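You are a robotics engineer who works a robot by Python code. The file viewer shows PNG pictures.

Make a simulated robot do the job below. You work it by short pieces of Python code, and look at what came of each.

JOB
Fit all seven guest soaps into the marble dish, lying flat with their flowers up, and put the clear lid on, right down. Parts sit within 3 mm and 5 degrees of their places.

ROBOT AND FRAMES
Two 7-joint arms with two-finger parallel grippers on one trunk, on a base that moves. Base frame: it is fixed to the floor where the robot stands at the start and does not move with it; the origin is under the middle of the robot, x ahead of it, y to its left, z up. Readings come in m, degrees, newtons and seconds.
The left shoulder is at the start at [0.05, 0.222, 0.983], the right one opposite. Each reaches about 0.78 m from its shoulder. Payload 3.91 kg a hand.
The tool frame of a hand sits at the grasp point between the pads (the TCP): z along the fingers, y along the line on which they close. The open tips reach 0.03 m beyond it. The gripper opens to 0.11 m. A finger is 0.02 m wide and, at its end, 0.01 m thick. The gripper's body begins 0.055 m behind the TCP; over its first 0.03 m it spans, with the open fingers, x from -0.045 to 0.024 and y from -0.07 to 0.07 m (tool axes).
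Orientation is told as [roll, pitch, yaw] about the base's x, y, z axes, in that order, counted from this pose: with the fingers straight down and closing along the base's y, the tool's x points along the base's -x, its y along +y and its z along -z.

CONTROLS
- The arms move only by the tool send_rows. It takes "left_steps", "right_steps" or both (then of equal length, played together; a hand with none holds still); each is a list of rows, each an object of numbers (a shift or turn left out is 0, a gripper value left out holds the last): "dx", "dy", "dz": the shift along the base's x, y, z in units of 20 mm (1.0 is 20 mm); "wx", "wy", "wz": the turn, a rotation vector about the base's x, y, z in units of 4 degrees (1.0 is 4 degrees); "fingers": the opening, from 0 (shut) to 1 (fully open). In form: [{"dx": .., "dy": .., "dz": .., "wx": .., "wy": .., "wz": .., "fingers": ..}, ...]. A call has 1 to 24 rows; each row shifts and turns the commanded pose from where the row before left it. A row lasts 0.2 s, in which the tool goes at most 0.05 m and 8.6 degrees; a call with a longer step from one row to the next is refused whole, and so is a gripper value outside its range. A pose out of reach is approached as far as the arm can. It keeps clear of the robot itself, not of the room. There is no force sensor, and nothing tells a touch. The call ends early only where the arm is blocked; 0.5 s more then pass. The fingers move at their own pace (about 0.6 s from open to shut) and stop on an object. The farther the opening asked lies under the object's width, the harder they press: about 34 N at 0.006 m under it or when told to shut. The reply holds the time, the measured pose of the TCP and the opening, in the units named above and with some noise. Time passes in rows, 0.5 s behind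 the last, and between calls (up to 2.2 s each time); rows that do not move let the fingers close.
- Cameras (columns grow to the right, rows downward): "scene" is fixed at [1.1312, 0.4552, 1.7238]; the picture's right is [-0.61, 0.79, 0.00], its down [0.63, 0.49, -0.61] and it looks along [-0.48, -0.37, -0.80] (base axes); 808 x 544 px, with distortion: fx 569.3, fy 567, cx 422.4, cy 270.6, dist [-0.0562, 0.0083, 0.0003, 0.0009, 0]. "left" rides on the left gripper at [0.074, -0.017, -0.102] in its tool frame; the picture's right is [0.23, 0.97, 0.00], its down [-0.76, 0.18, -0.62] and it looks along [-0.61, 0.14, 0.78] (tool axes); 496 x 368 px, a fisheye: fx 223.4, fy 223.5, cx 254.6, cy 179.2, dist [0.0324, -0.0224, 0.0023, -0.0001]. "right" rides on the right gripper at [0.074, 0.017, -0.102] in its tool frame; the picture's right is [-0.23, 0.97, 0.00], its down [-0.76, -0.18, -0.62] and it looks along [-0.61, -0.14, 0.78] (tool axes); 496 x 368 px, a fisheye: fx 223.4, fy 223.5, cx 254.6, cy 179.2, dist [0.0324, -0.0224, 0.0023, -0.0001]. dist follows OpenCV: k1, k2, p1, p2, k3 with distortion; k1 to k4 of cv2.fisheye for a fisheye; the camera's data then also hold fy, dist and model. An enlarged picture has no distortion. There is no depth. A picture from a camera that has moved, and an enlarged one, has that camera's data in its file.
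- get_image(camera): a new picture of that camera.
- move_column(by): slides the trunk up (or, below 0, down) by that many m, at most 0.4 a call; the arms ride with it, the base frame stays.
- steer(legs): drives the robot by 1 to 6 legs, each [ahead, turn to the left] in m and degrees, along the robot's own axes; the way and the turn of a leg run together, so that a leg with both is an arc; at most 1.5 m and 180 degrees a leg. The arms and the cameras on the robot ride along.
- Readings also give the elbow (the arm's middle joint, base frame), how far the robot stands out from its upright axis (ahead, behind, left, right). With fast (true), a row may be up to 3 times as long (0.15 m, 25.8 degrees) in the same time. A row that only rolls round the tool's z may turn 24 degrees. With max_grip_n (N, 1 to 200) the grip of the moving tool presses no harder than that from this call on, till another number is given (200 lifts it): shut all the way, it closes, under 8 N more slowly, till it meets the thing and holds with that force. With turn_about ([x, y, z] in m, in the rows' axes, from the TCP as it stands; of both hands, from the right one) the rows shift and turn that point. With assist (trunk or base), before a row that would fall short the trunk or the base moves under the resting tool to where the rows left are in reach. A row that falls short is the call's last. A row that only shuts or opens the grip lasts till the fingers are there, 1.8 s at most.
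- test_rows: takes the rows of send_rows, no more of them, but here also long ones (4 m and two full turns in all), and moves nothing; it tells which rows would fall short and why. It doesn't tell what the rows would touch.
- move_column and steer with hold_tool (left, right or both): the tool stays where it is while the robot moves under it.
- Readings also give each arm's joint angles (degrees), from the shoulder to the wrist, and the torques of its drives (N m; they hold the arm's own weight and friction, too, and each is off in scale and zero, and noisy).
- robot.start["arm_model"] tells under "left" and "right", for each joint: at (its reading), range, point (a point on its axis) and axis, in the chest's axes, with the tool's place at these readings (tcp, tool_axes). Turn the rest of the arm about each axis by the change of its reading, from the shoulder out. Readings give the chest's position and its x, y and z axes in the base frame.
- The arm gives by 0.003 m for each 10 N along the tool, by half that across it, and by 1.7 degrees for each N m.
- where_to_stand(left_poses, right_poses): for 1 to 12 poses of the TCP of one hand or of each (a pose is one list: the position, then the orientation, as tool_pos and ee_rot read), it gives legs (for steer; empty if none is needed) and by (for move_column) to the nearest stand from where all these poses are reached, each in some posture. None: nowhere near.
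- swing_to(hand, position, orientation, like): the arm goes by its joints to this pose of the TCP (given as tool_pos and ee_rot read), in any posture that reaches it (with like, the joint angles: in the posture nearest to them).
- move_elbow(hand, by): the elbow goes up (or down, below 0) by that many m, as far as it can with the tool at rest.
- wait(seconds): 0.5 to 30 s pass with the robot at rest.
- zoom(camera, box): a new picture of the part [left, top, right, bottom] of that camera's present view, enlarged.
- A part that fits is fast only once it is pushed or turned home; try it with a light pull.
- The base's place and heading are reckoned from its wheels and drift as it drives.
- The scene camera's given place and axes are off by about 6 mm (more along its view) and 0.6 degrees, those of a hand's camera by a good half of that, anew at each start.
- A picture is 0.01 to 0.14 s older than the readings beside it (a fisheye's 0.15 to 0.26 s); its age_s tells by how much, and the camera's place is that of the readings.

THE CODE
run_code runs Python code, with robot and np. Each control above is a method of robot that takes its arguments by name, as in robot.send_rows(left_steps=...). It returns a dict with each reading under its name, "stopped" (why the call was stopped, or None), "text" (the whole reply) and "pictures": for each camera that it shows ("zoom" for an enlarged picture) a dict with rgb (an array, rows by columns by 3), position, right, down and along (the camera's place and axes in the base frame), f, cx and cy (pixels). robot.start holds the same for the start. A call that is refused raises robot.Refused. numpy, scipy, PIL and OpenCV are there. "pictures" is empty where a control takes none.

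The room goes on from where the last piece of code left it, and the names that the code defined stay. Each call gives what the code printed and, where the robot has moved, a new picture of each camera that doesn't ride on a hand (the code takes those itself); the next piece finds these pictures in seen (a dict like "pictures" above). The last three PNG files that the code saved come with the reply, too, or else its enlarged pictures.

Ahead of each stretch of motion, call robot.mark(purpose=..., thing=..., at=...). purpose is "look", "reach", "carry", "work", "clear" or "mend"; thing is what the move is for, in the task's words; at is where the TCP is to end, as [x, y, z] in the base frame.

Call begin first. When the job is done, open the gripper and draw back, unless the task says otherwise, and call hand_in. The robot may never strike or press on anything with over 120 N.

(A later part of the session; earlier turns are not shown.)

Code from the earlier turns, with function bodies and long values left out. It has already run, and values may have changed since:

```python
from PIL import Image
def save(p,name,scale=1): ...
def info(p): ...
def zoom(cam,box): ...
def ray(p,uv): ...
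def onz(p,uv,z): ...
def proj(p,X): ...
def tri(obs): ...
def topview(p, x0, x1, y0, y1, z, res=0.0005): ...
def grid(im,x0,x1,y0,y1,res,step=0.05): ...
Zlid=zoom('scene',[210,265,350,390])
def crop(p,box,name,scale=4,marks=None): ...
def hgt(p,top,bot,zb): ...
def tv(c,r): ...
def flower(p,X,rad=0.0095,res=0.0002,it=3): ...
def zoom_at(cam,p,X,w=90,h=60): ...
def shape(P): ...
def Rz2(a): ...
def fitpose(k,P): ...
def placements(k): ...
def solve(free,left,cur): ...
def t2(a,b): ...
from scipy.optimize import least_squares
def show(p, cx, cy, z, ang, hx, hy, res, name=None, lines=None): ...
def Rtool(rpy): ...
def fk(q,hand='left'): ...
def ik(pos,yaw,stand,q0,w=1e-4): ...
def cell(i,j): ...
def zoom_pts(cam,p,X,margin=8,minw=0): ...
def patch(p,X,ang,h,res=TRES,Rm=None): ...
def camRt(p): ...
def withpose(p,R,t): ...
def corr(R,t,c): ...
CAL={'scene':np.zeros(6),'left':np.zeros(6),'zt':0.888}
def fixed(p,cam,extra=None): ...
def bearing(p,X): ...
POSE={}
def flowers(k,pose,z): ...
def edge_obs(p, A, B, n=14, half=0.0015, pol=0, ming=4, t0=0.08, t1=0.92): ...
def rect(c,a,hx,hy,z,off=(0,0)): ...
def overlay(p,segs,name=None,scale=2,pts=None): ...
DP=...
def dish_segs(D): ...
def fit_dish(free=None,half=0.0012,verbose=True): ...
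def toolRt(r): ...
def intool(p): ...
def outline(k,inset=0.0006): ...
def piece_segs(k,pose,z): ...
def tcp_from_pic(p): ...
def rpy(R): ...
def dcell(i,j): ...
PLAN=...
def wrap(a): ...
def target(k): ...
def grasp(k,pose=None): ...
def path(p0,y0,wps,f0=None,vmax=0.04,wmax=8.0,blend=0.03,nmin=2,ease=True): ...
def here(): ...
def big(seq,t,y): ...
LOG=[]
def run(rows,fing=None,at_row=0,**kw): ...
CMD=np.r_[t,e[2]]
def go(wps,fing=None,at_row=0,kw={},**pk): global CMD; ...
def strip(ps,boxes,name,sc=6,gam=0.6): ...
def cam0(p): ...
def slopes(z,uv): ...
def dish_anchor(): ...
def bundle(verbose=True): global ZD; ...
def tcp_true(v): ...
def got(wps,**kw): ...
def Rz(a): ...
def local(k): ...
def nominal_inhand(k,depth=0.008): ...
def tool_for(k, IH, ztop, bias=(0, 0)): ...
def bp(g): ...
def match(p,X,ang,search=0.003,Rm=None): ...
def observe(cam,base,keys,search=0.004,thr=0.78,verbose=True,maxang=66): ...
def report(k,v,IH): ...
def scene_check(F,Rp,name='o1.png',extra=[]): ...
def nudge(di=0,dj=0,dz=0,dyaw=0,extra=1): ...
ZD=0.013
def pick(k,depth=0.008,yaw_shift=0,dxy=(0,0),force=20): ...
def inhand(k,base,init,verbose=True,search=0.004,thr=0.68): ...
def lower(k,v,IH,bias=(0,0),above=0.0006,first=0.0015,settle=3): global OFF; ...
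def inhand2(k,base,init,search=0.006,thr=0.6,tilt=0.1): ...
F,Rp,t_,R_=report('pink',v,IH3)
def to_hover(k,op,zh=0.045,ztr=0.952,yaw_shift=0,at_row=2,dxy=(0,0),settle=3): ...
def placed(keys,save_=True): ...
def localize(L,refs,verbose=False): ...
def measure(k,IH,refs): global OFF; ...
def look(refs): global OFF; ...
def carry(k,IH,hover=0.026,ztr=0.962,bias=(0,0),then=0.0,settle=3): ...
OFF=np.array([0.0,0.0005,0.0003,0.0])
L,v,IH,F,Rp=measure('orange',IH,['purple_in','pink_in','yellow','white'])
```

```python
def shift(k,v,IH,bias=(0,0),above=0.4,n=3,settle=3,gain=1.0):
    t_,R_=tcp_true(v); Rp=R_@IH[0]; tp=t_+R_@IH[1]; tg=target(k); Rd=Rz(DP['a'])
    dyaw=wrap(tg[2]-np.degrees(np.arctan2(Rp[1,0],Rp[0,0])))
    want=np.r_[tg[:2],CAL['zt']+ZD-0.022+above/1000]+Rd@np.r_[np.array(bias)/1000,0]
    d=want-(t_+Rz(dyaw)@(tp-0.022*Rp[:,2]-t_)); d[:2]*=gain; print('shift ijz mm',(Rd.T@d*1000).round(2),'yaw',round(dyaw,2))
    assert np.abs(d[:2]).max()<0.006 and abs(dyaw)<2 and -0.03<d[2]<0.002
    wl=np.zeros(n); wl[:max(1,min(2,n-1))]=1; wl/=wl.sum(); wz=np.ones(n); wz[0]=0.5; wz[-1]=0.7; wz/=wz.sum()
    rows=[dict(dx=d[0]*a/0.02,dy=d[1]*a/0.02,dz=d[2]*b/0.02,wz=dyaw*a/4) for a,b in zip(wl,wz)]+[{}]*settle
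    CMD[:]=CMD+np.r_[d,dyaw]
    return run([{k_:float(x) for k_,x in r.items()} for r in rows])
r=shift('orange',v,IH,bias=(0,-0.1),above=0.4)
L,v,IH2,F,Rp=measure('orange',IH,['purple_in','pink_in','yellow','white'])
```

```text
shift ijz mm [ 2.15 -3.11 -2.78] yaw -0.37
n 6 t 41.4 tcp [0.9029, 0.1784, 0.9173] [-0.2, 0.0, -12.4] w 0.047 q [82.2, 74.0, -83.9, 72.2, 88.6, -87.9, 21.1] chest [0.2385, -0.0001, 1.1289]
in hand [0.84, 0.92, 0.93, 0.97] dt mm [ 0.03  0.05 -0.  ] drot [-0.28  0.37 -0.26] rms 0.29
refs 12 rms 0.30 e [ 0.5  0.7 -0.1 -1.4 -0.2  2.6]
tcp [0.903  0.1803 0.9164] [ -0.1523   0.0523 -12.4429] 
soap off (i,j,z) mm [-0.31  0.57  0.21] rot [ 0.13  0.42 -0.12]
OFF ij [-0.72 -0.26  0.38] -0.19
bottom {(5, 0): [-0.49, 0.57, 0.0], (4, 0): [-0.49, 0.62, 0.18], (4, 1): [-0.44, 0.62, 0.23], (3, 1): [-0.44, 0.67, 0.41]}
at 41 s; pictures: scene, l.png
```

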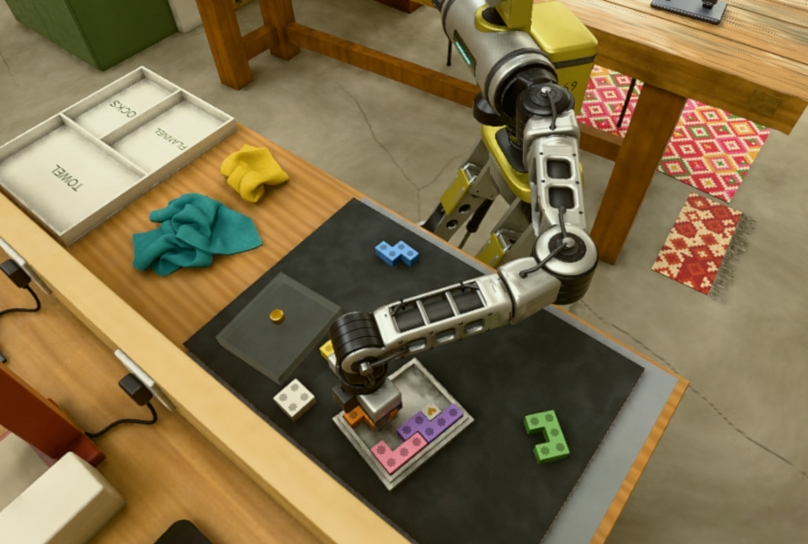

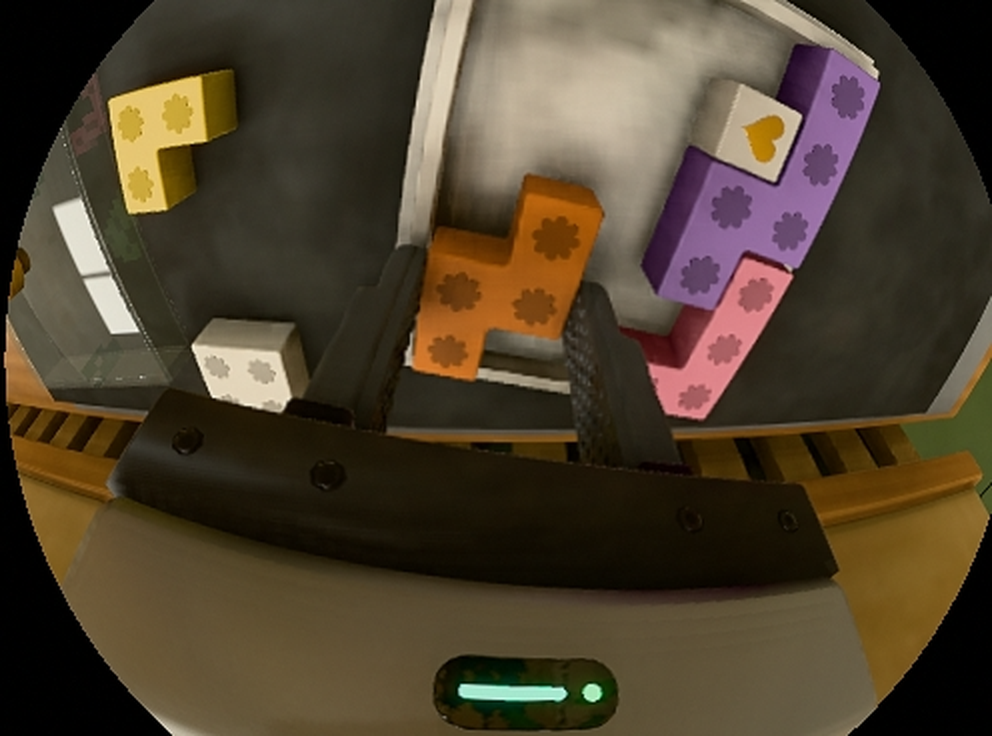

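```python
r=nudge(0.45,-0.7,0.0,0.1,extra=3)
L,v,IH2,F,Rp=measure('orange',IH,['purple_in','pink_in','yellow','white'])
# the lid near the white soap
pSl=fixed(Zlid,'scene'); zt=CAL['zt']
cl=onz(pSl,[(410,29),(671,181),(400,491),(124,312)],zt+0.004); print(cl); print(grasp('white'))
```

```text
n 4 t 42.3 tcp [0.9025, 0.1796, 0.916] [-0.2, 0.0, -12.3] w 0.047 q [82.1, 73.9, -83.9, 72.4, 88.5, -87.9, 21.3] chest [0.2384, -0.0001, 1.1289]
in hand [0.84, 0.92, 0.93, 0.97] dt mm [0.02 0.05 0.01] drot [-0.27  0.36 -0.26] rms 0.28
refs 12 rms 0.29 e [ 0.4  0.2  0.  -0.3  1.  -0.8]
tcp [0.9028 0.1791 0.9163] [ -0.1536   0.0342 -12.4195] 
soap off (i,j,z) mm [-0.22 -0.61  0.15] rot [ 0.12  0.4  -0.1 ]
OFF ij [-0.34  0.23  0.44] -0.12
bottom {(5, 0): [-0.39, -0.61, -0.05], (4, 0): [-0.39, -0.57, 0.12], (4, 1): [-0.35, -0.57, 0.17], (3, 1): [-0.35, -0.53, 0.34]}
[[ 0.7958 -0.1312  0.8852]
 [ 0.7847  0.0096  0.8852]
 [ 0.949   0.024   0.8852]
 [ 0.9618 -0.1181  0.8852]]
(array([0.9566, 0.065 ]), np.float64(-5.005729832945368), np.float64(-7.0579804958451575))
at 42 s; pictures: scene, l.png
```

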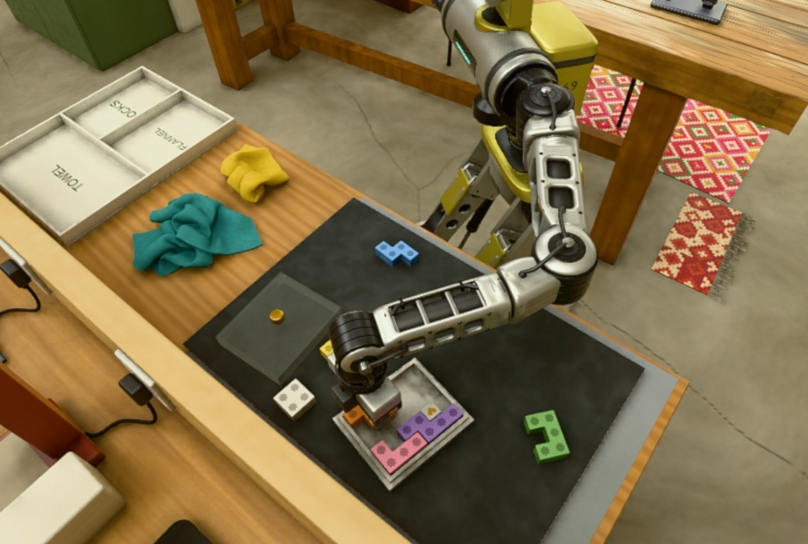

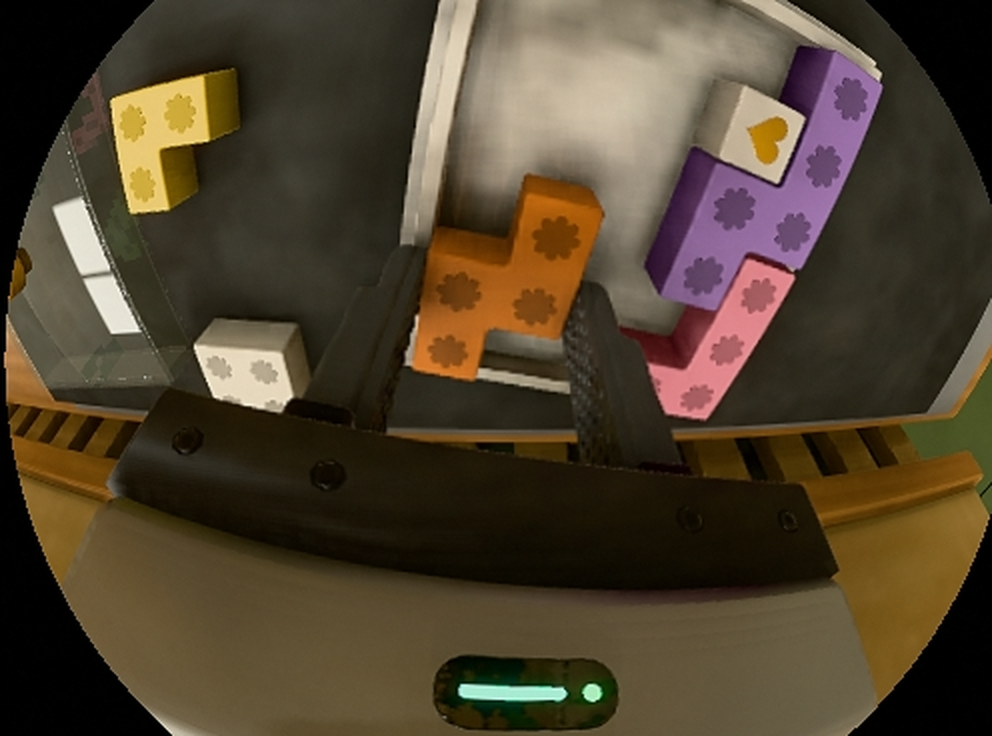

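```python
r=nudge(0.3,0.55,0.0,0.05,extra=3)
L,v,IH2,F,Rp=measure('orange',IH,['purple_in','pink_in','yellow','white'])
c0=CMD-OFF
robot.mark(purpose='clear',thing='orange guest soap',at=[float(c0[0]),float(c0[1]),0.95])
r=run([{}],fing=0.055)
r=to_hover('white',0.055,zh=0.048)
zs=placed(['purple','pink','orange'])
L,v=look(['white','yellow','purple_in','pink_in','orange_in'])
```

```text
n 4 t 43.2 tcp [0.9036, 0.178, 0.9171] [-0.2, 0.0, -12.4] w 0.047 q [82.1, 73.8, -83.9, 72.0, 88.6, -87.9, 21.0] chest [0.2384, -0.0001, 1.1289]
in hand [0.84, 0.92, 0.93, 0.97] dt mm [0.02 0.05 0.01] drot [-0.28  0.35 -0.26] rms 0.30
refs 12 rms 0.28 e [ 1.4 -0.5  0.2 -0.9  0.   0.6]
tcp [0.9035 0.1796 0.9164] [ -0.1527   0.0103 -12.4553] 
soap off (i,j,z) mm [ 0.39 -0.02  0.19] rot [ 0.13  0.36 -0.14]
OFF ij [-0.64  0.18  0.39] -0.03
bottom {(5, 0): [0.22, -0.02, 0.02], (4, 0): [0.22, 0.03, 0.17], (4, 1): [0.28, 0.03, 0.22], (3, 1): [0.28, 0.09, 0.37]}
n 1 t 43.8 tcp [0.9036, 0.1781, 0.9171] [-0.2, 0.0, -12.4] w 0.0545 q [82.1, 73.9, -83.9, 72.0, 88.6, -87.9, 21.0] chest [0.2384, -0.0001, 1.1289]
n 11 t 46.1 tcp [0.9564, 0.0642, 0.9293] [-0.3, 0.1, -4.9] w 0.0545 q [84.8, 48.3, -80.2, 44.8, 83.6, -91.7, 26.7] chest [0.2384, -0.0001, 1.1289]
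purple yaw 0.06 {(3, 3): [-0.36, 0.41], (2, 3): [-0.37, 0.38], (2, 4): [-0.37, 0.4], (1, 4): [-0.37, 0.36], (0, 4): [-0.39, 0.33]}
pink yaw -0.17 {(3, 4): [0.54, 0.02], (4, 4): [0.54, -0.05], (5, 4): [0.53, -0.12], (5, 3): [0.45, -0.12]}
orange yaw -0.17 {(5, 0): [0.2, -0.16], (4, 0): [0.21, -0.1], (4, 1): [0.29, -0.09], (3, 1): [0.28, -0.02]}
refs 14 rms 0.44 e [ 0.7  0.5 -0.3  0.1 -0.5  1.2]
true [0.9574 0.0657 0.9291] [-0.1768  0.059  -4.8909] OFF [-0.0014 -0.0004  0.0005 -0.1464]
at 46 s; pictures: scene, s.png, l.png
```

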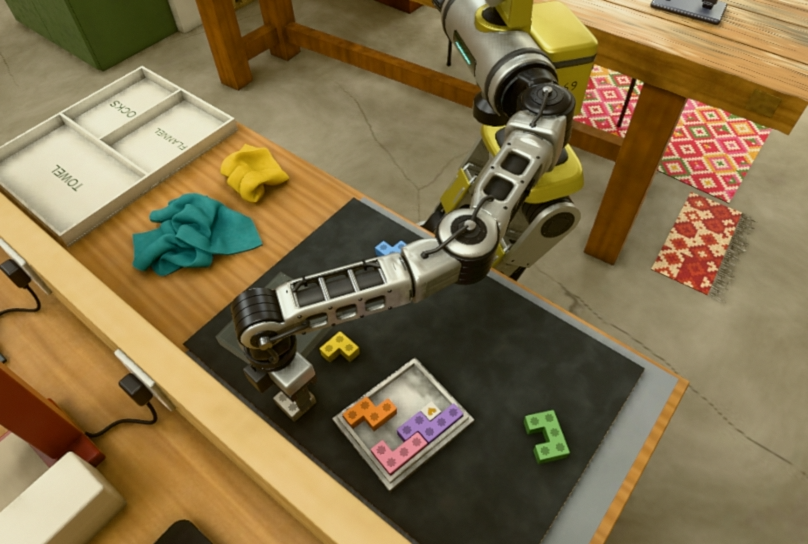

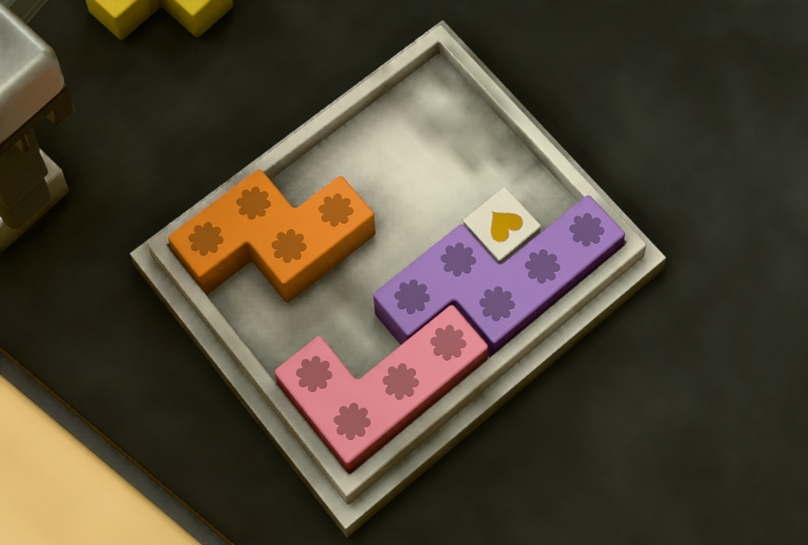

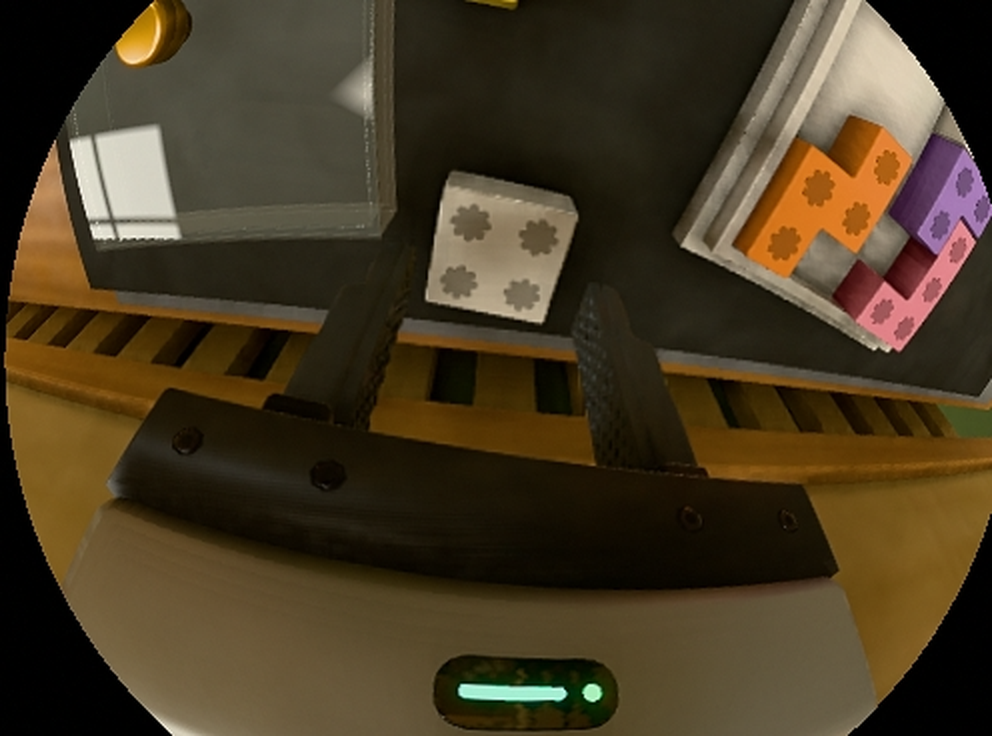

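```python
vW=v
ZlA=zoom('left',[150,60,230,140]); ZlB=zoom('left',[45,0,125,60]); ZlC=zoom('left',[30,70,110,150])
pA=fixed(ZlA,'left',v['e']); zt=CAL['zt']
cl3=[np.r_[c[:2],z] for c in cl for z in (zt+0.004,zt-0.022)]
segs=[(cl[i],cl[(i+1)%4]) for i in range(4)]+[(cl[2],cl[2]-[0,0,0.026])]
a=overlay(pA,segs,None,2); 
b=overlay(fixed(ZlB,'left',v['e']),[],None,2)
Image.fromarray((255*(np.hstack([a,b])/255.)**0.7).astype(np.uint8)).save('o1.png')
g,yw,_=grasp('white'); print((cl[2,:2]-g)@Rz2(np.radians(yw)))
```

```text
[-0.004  -0.0415]
at 46 s; pictures: o1.png
```

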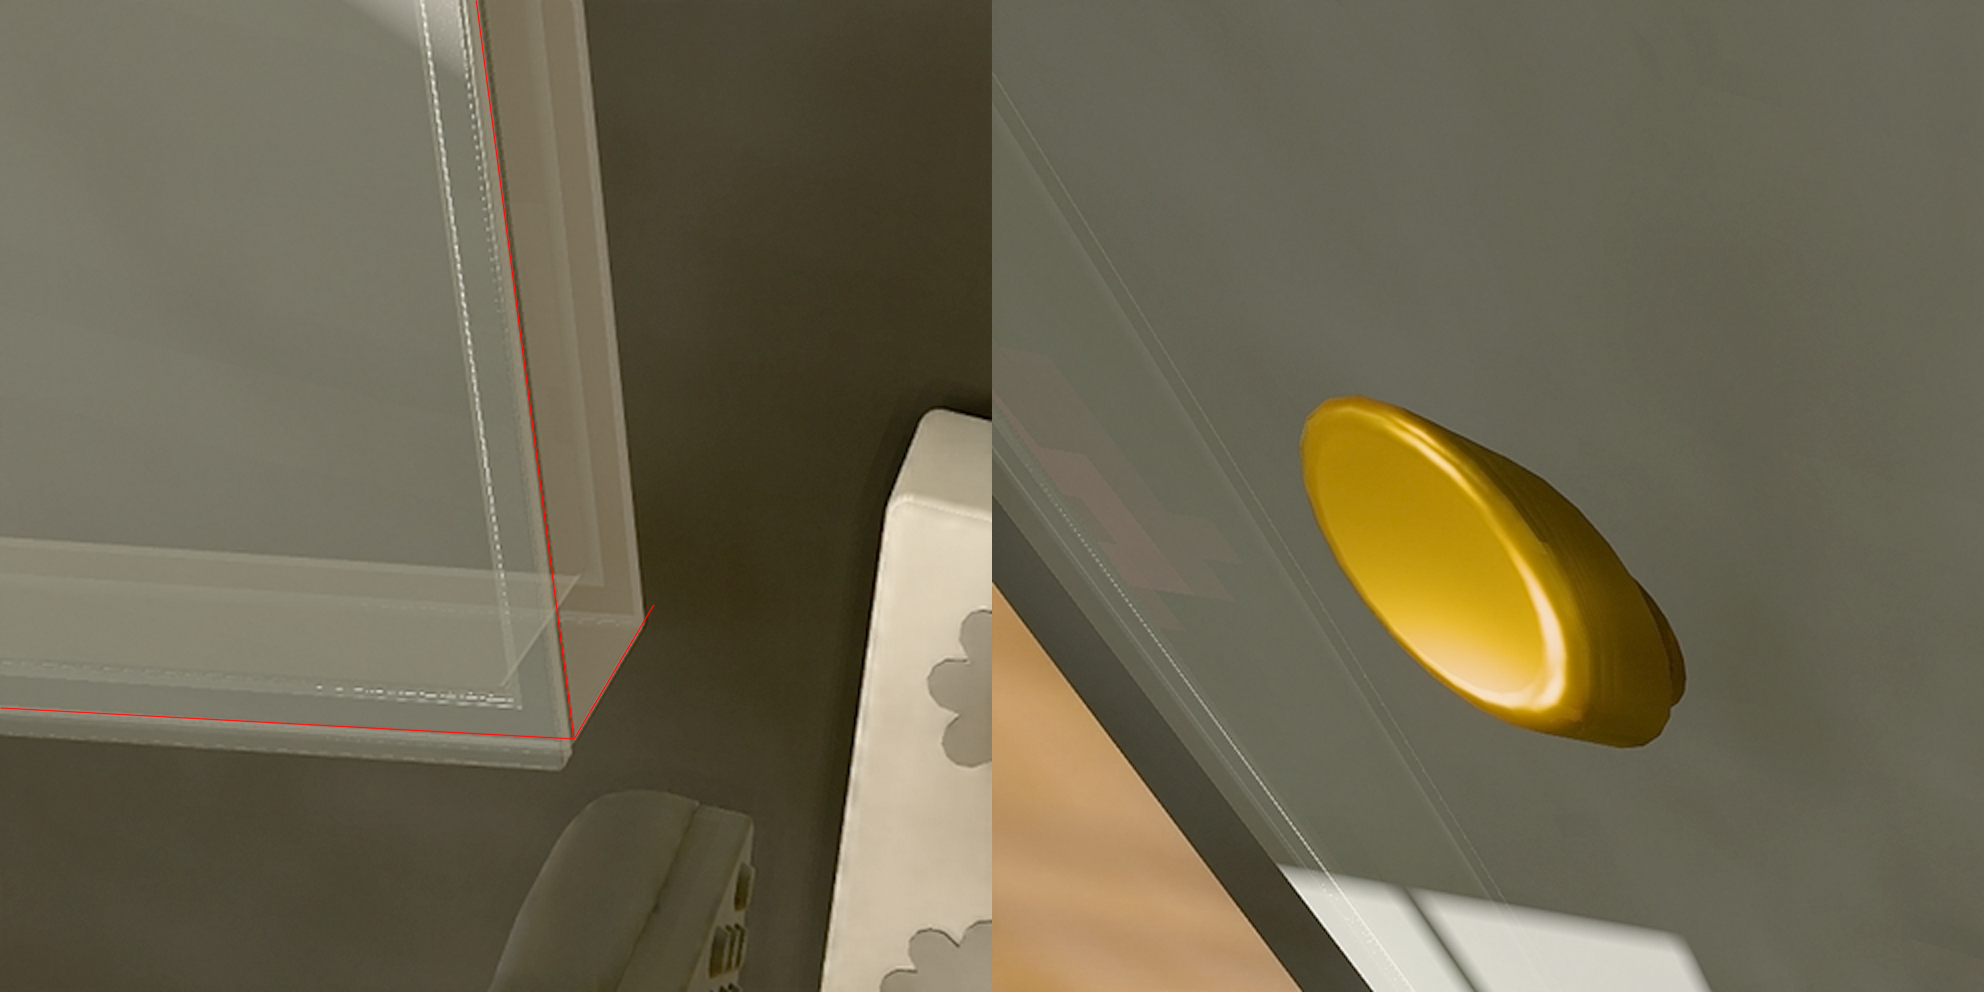

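```python
IH=pick('white',dxy=(0.0005,0.0006))
```

```text
n 5 t 47.3 tcp [0.9574, 0.0645, 0.9038] [-0.3, 0.1, -4.9] w 0.0545 q [82.3, 48.1, -81.8, 44.5, 84.9, -88.1, 26.7] chest [0.2384, -0.0006, 1.1304]
n 1 t 48.2 tcp [0.9574, 0.0645, 0.9037] [-0.3, 0.1, -4.9] w 0.0463 q [82.3, 48.1, -81.8, 44.5, 84.9, -88.0, 26.7] chest [0.2384, -0.0006, 1.1304]
in hand [0.9, 0.9, 0.95, 0.96] dt mm [-0.1   0.03  0.34] drot [-0.12  0.06  0.09] rms 0.29
at 48 s; pictures: scene, l.png
```

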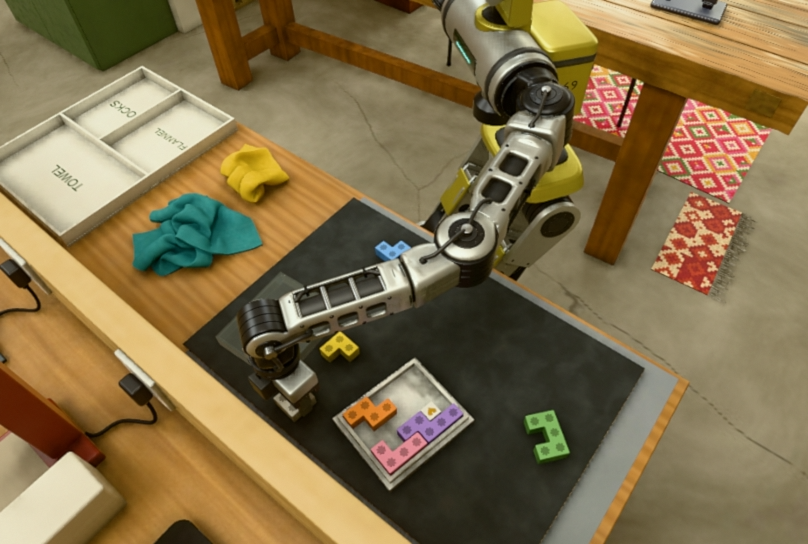

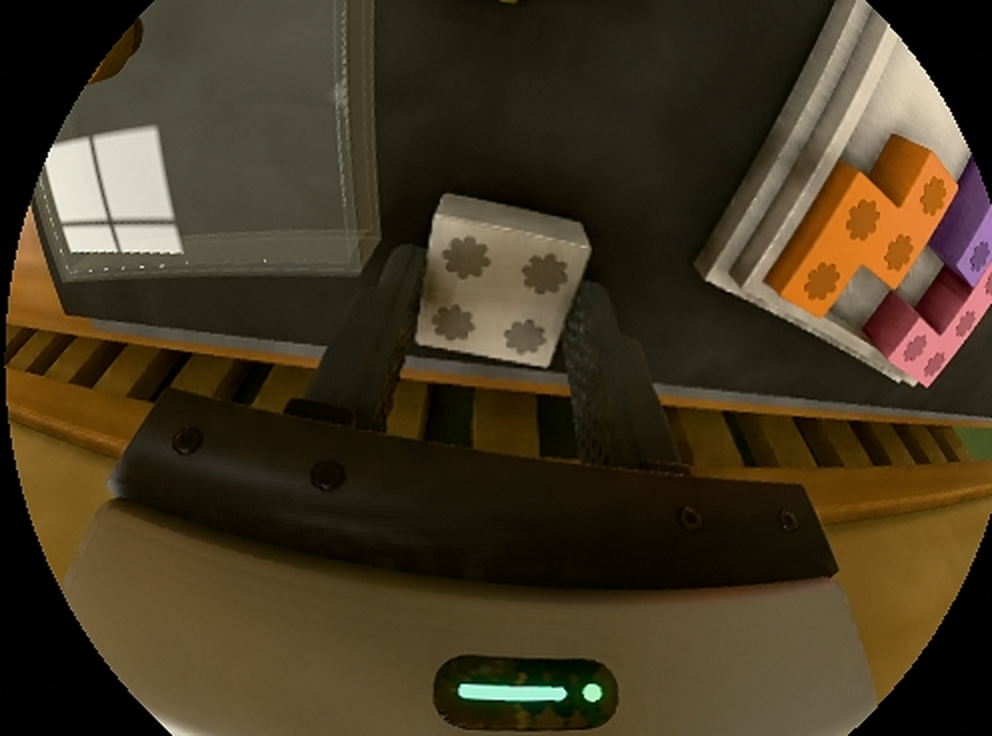

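```python
OFF=np.array([-0.0004,0.0003,0.0004,-0.1])
r=carry('white',IH,hover=0.024,bias=(2.8,2.8),then=0.021,settle=4)
REF=['purple_in','pink_in','orange_in','yellow','green']
L,v,IH,F,Rp=measure('white',IH,REF)
```

```text
n 19 t 52.1 tcp [0.8239, 0.1975, 0.9189] [0.1, -0.2, -12.2] w 0.0463 q [78.3, 89.1, -81.9, 96.7, 89.2, -86.3, 30.9] chest [0.2385, -0.0006, 1.1299]
in hand [0.84, 0.82, 0.95, 0.94] dt mm [-0.06  0.03  0.28] drot [-0.16  0.09  0.08] rms 0.15
refs 8 rms 0.46 e [ 1.2  1.6  0.3 -0.7 -0.9 -0. ]
tcp [0.8247 0.1988 0.92  ] [  0.0441  -0.1741 -12.1867] 
soap off (i,j,z) mm [3.45 2.37 3.54] rot [ 0.21 -0.09 -0.2 ]
OFF ij [-1.08  0.65 -0.08] 0.11
bottom {(1, 1): [3.53, 2.41, 3.6], (1, 0): [3.44, 2.41, 3.52], (0, 0): [3.44, 2.49, 3.48], (0, 1): [3.53, 2.49, 3.57]}
at 52 s; pictures: scene, l.png
```

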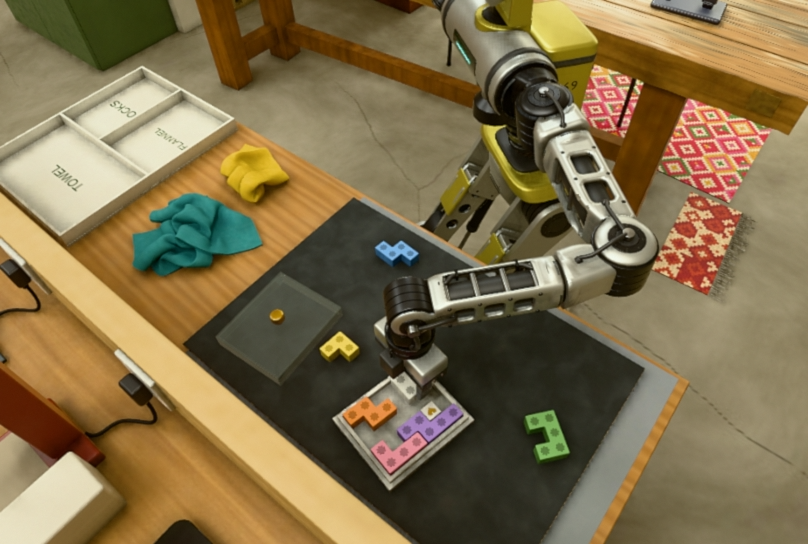

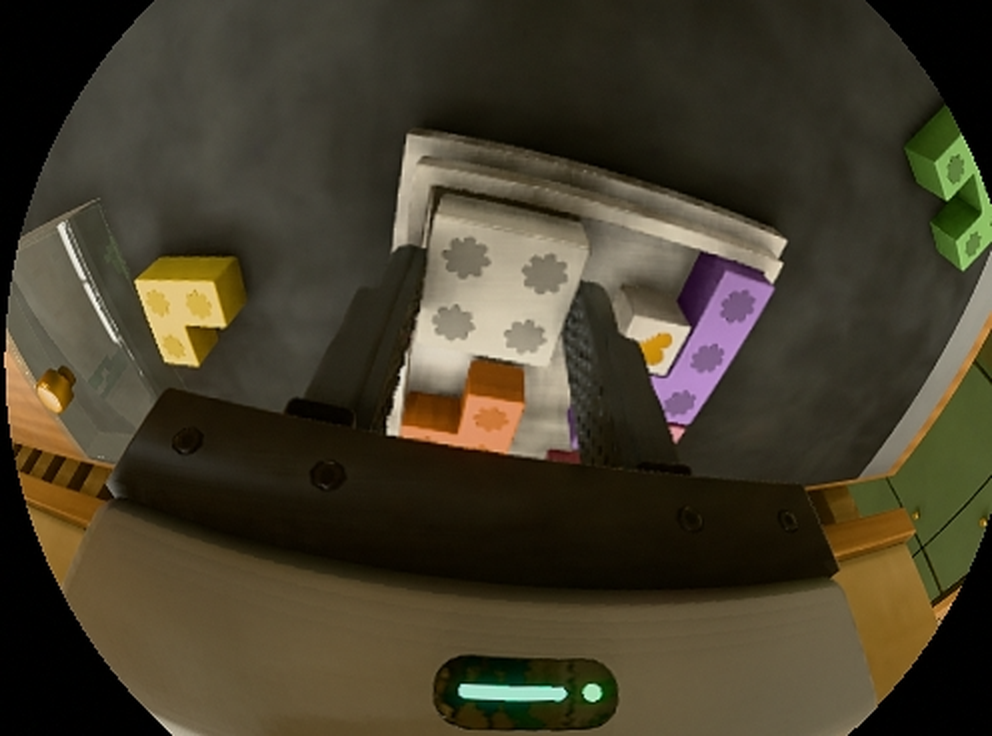

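```python
r=shift('white',v,IH,bias=(-0.7,-0.8),above=0.4,settle=4)
L,v,IH2,F,Rp=measure('white',IH,REF); zs=scene_check(F,Rp,name=None)
```

```text
shift ijz mm [-4.19 -3.25 -3.14] yaw 0.2
n 7 t 53.6 tcp [0.8194, 0.1957, 0.9173] [0.2, -0.3, -12.1] w 0.0463 q [77.9, 89.5, -82.1, 98.1, 89.1, -85.7, 32.0] chest [0.2385, -0.0005, 1.1299]
in hand [0.85, 0.83, 0.94, 0.94] dt mm [-0.09  0.04  0.35] drot [-0.18  0.09  0.07] rms 0.11
refs 7 rms 0.53 e [-0.2  1.2  0.1 -1.1  0.1 -0.1]
tcp [0.8199 0.1965 0.9171] [  0.099   -0.2116 -12.0805] 
soap off (i,j,z) mm [-0.69 -0.84  0.6 ] rot [ 0.28 -0.13 -0.09]
OFF ij [-1.08  0.64 -0.35] 0.21
bottom {(1, 1): [-0.62, -0.75, 0.68], (1, 0): [-0.66, -0.75, 0.56], (0, 0): [-0.66, -0.71, 0.51], (0, 1): [-0.62, -0.71, 0.63]}
scene flower 0.87 [-0.19 -0.17 -0.  ]
dish edges mm {'slab1': -0.0, 'slab2': -0.08, 'slab3': -0.08, 'in0': -0.14, 'in1': -0.02, 'in2': -0.14, 'in3': -0.04}
at 54 s; pictures: scene, l.png
```

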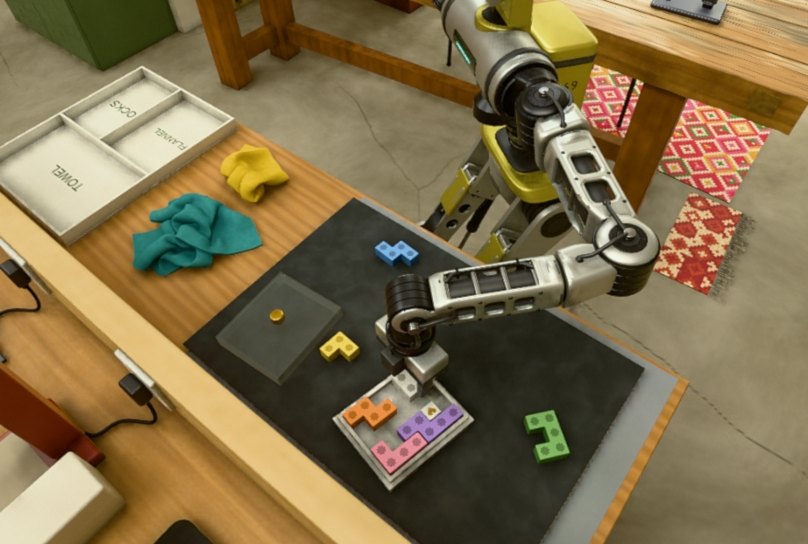

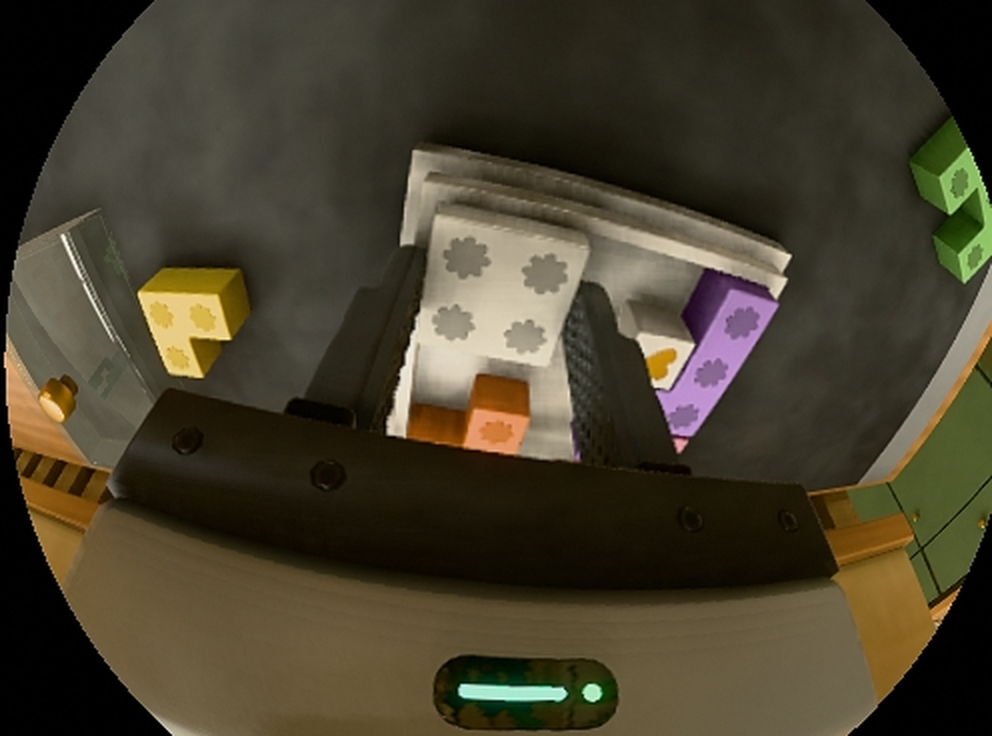

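```python
c0=CMD-OFF
robot.mark(purpose='clear',thing='white guest soap',at=[float(c0[0]),float(c0[1]),0.95])
r=run([{}],fing=0.055)
OFF[2]=0.0003
r=to_hover('yellow',0.059,zh=0.046)
zs=placed(['purple','pink','orange','white'])
L,v=look(['yellow','white_in','purple_in','pink_in','orange_in','blue'])
```

```text
n 1 t 54.2 tcp [0.8196, 0.1956, 0.9172] [-0.3, 0.0, -12.0] w 0.0555 q [77.9, 89.4, -82.1, 97.7, 89.6, -85.8, 31.6] chest [0.2384, -0.0006, 1.1299]
n 18 t 57.9 tcp [0.8439, 0.0482, 0.9275] [-0.1, 0.0, -94.8] w 0.0594 q [82.2, 65.0, -82.3, 87.9, 86.7, -90.5, -36.8] chest [0.2383, 0.0009, 1.1349]
purple yaw 0.06 {(3, 3): [-0.36, 0.4], (2, 3): [-0.37, 0.38], (2, 4): [-0.37, 0.39], (1, 4): [-0.37, 0.35], (0, 4): [-0.39, 0.32]}
pink yaw -0.18 {(3, 4): [0.54, 0.01], (4, 4): [0.53, -0.05], (5, 4): [0.54, -0.14], (5, 3): [0.45, -0.13]}
orange yaw -0.18 {(5, 0): [0.21, -0.17], (4, 0): [0.21, -0.09], (4, 1): [0.29, -0.09], (3, 1): [0.28, -0.01]}
white yaw 0.14 {(1, 1): [-0.73, -0.72], (1, 0): [-0.68, -0.71], (0, 0): [-0.68, -0.78], (0, 1): [-0.73, -0.79]}
refs 7 rms 0.24 e [ 3.  -0.  -0.4  0.4 -1.8  0.7]
true [0.8453 0.0493 0.9268] [ -0.1624   0.0698 -94.9184] OFF [-0.001   0.0006  0.0007  0.1341]
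at 58 s; pictures: scene, s.png, l.png
```

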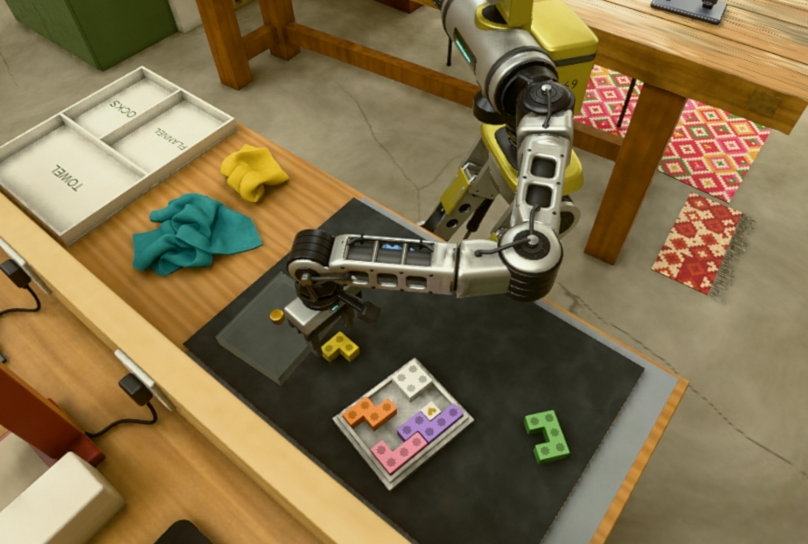

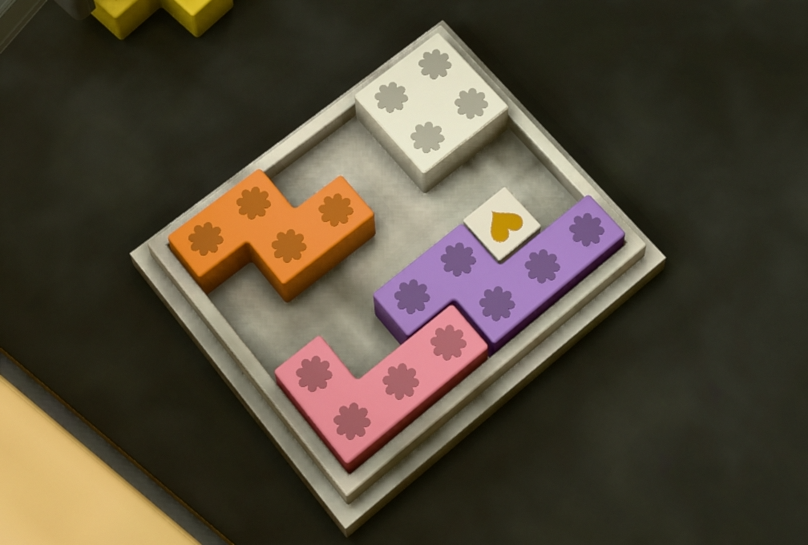

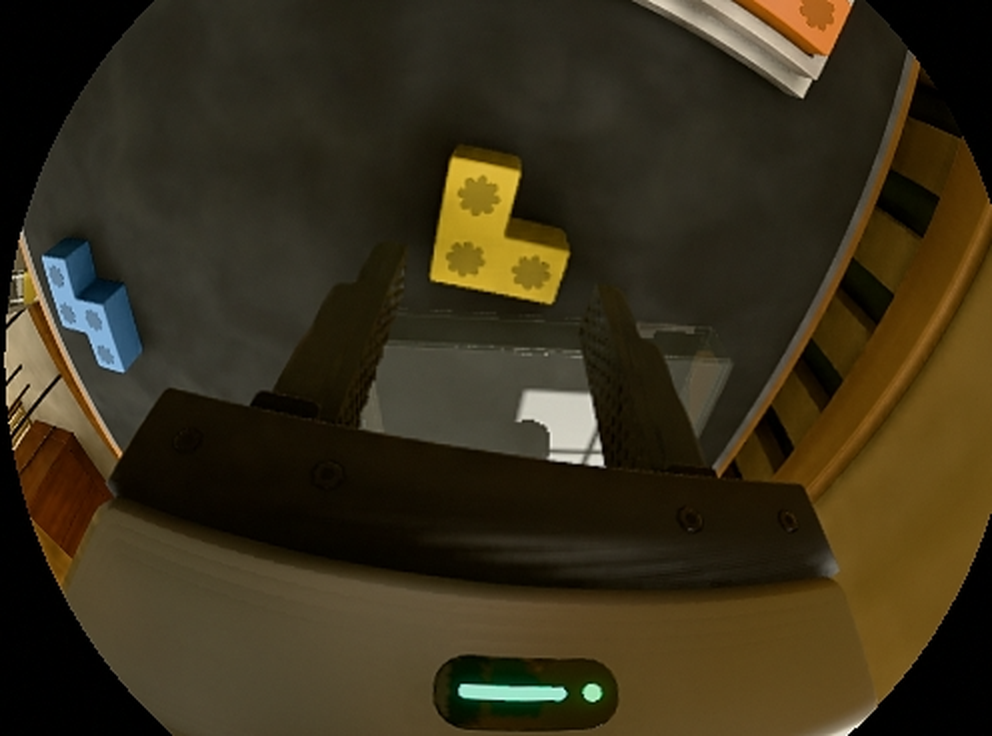

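```python
IH=pick('yellow')
w=LOG[-1]['left_gripper_width']; assert 0.044<w<0.049
OFF=np.array([-0.0008,0.0006,0.0002,0.1])
r=carry('yellow',IH,hover=0.0255,bias=(-0.4,-0.4),settle=4)
REF=['purple_in','pink_in','orange_in','white_in','blue']
L,v,IH,F,Rp=measure('yellow',IH,REF); zs=scene_check(F,Rp,name=None)
```

```text
n 5 t 59.2 tcp [0.8431, 0.0489, 0.9035] [0.0, -0.1, -94.8] w 0.0594 q [79.4, 64.7, -83.0, 87.4, 85.7, -87.3, -36.8] chest [0.2383, 0.0008, 1.1349]
n 1 t 60.2 tcp [0.843, 0.0488, 0.9033] [-0.1, 0.0, -94.8] w 0.0462 q [79.4, 64.7, -83.0, 87.4, 85.7, -87.3, -36.8] chest [0.2383, 0.0008, 1.1349]
in hand [0.96, 0.89, 0.89] dt mm [-0.03  0.03  0.24] drot [-0.02  0.02 -0.16] rms 0.07
n 14 t 63.1 tcp [0.828, 0.2293, 0.9422] [0.1, -0.1, -102.1] w 0.0462 q [78.6, 92.3, -79.1, 94.3, 90.5, -89.4, -64.7] chest [0.2383, 0.0008, 1.1349]
in hand [0.96, 0.9, 0.88] dt mm [-0.02  0.06  0.22] drot [-0.02  0.05 -0.15] rms 0.13
refs 13 rms 0.18 e [ 0.9 -0.4 -0.1  0.4 -1.5 -0.2]
tcp [0.8283 0.2316 0.9425] [  -0.0751   -0.0068 -102.2132] 
soap off (i,j,z) mm [ 0.08 -0.87 26.14] rot [0.04 0.06 0.  ]
OFF ij [-1.38  0.9  -0.4 ] 0.09
bottom {(0, 3): [0.06, -0.85, 26.16], (0, 2): [0.06, -0.85, 26.14], (1, 2): [0.06, -0.85, 26.11]}
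scene flower 0.96 [ 0.06 -0.07 -0.  ]
dish edges mm {'slab1': 0.0, 'slab2': -0.09, 'slab3': -0.09, 'in0': -0.12, 'in1': -0.03, 'in2': -0.13, 'in3': -0.64}
at 63 s; pictures: scene, l.png
```

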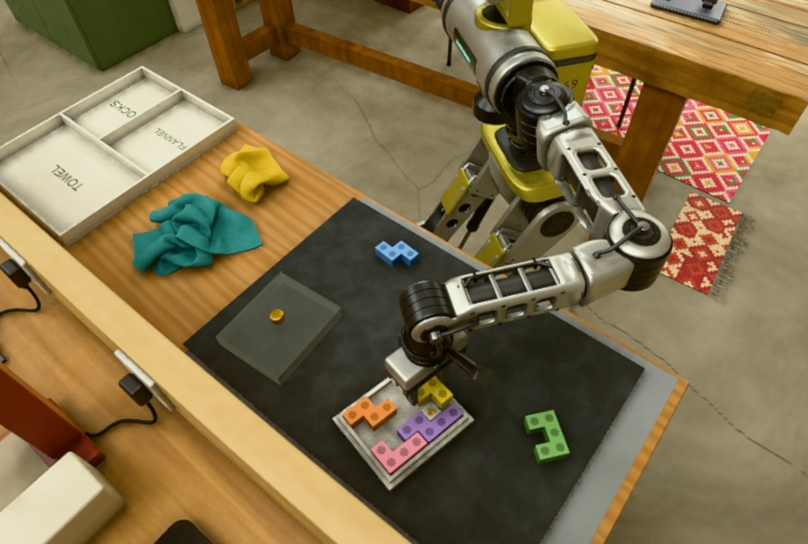

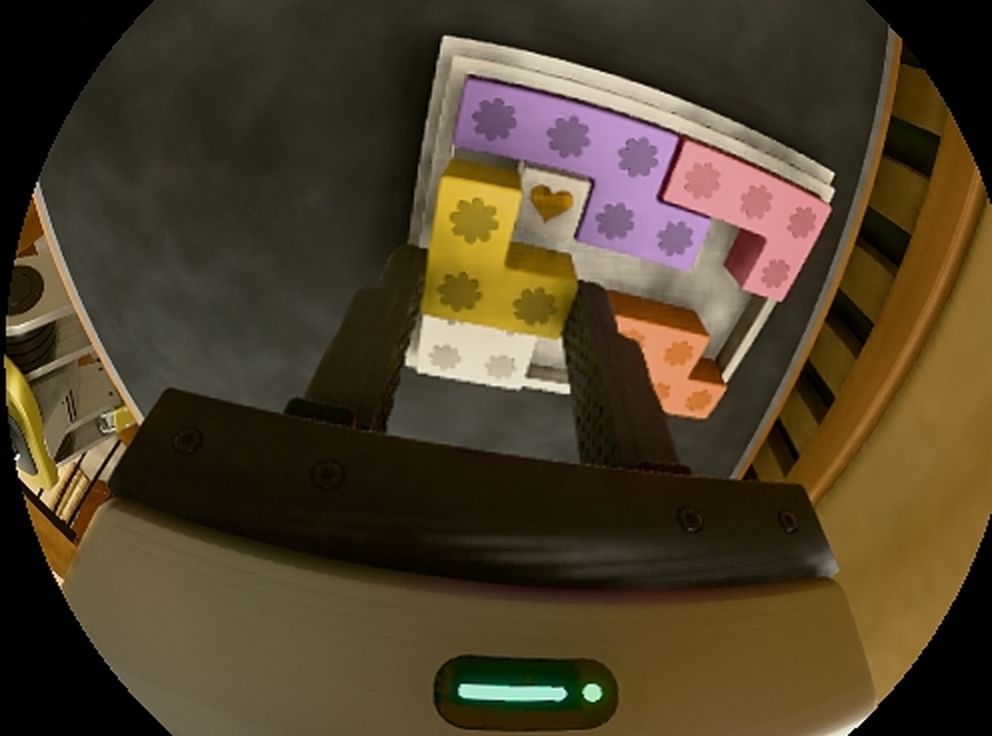

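```python
r=shift('yellow',v,IH,bias=(-0.05,-0.4),above=14,n=5,settle=3)
L,v,IH2,F,Rp=measure('yellow',IH,REF)
```

```text
shift ijz mm [ -0.11   0.45 -12.14] yaw -0.0
n 8 t 64.9 tcp [0.8269, 0.2312, 0.9311] [0.1, -0.1, -102.1] w 0.0462 q [77.3, 92.4, -80.2, 94.4, 90.4, -87.1, -64.8] chest [0.2383, 0.0008, 1.1349]
in hand [0.96, 0.9, 0.89] dt mm [-0.02  0.06  0.2 ] drot [-0.02  0.07 -0.14] rms 0.06
refs 14 rms 0.21 e [ 0.4  0.3 -0.3  0.7  0.8  0.2]
tcp [0.8277 0.2324 0.9302] [  -0.0945   -0.0254 -102.2126] 
soap off (i,j,z) mm [-0.65 -0.27 13.83] rot [ 0.04  0.08 -0.01]
OFF ij [-0.77  0.75 -0.22] 0.09
bottom {(0, 3): [-0.68, -0.26, 13.85], (0, 2): [-0.68, -0.26, 13.84], (1, 2): [-0.68, -0.26, 13.81]}
at 65 s; pictures: scene, l.png
```

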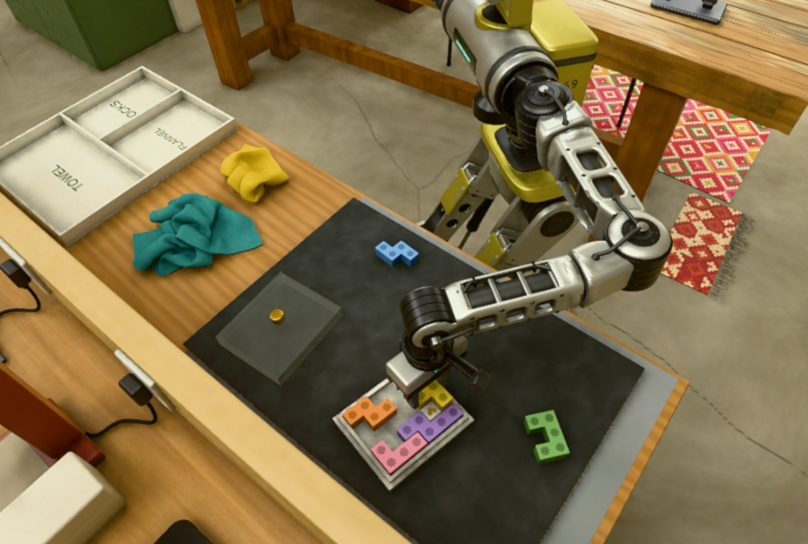

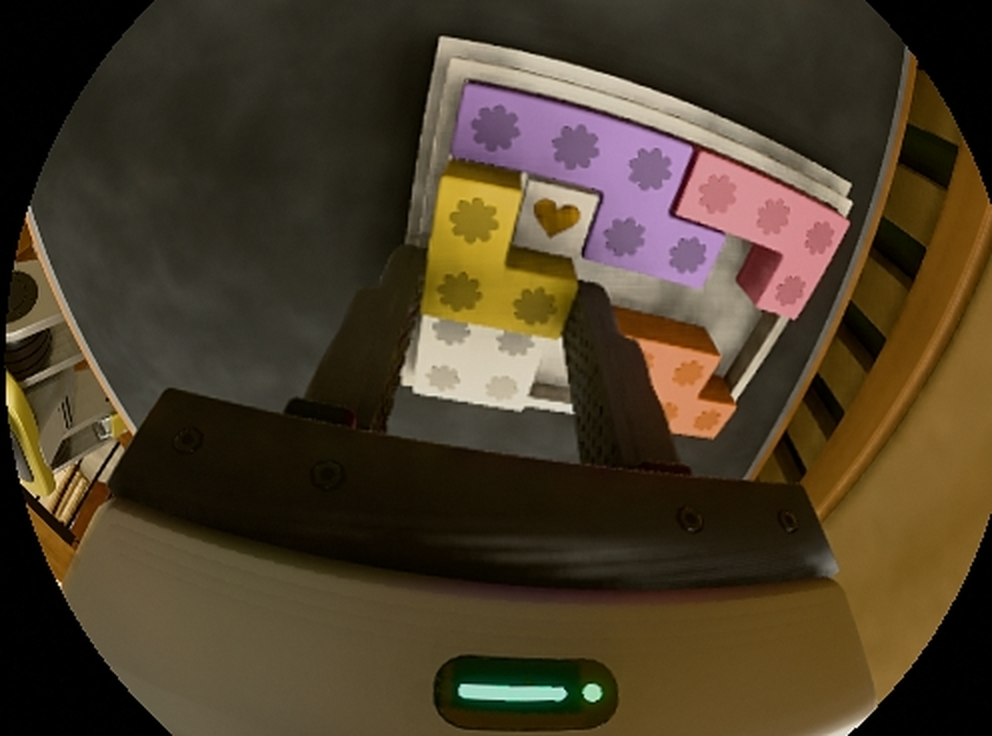

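```python
def steps(seq,settle=3):
    rows=[]
    for s in seq:
        di,dj,dz=s[:3]; dy=s[3] if len(s)>3 else 0
        d=Rz(DP['a'])@np.array([di,dj,dz])/1000; CMD[:]=CMD+np.r_[d,dy]
        rows.append(dict(dx=float(d[0]/0.02),dy=float(d[1]/0.02),dz=float(d[2]/0.02),wz=float(dy/4)))
    return run(rows+[{}]*settle)
r=steps([(0.9,0,-0.2),(0,0,-0.8),(0,0,-1.8),(0,0,-3),(0,0,-3.4),(-0.4,0,-2.8),(-0.1,0,-1.5)])
L,v,IH2,F,Rp=measure('yellow',IH,REF)
```

```text
n 10 t 67.0 tcp [0.8291, 0.2315, 0.9178] [0.0, 0.0, -102.1] w 0.0462 q [75.8, 92.1, -81.2, 94.0, 90.2, -84.6, -64.8] chest [0.2383, 0.0008, 1.1349]
in hand [0.96, 0.91, 0.9] dt mm [-0.04  0.06  0.23] drot [-0.02  0.05 -0.14] rms 0.01
refs 13 rms 0.21 e [ 0.  -0.9  0.7  0.3 -1.5  1. ]
tcp [0.8282 0.2325 0.9167] [  -0.1209    0.001  -102.1863] 
soap off (i,j,z) mm [-0.28 -0.07  0.32] rot [0.05 0.1  0.02]
OFF ij [-0.76  0.54 -0.23] 0.06
bottom {(0, 3): [-0.32, -0.05, 0.35], (0, 2): [-0.31, -0.05, 0.33], (1, 2): [-0.31, -0.04, 0.28]}
at 67 s; pictures: scene, l.png
```

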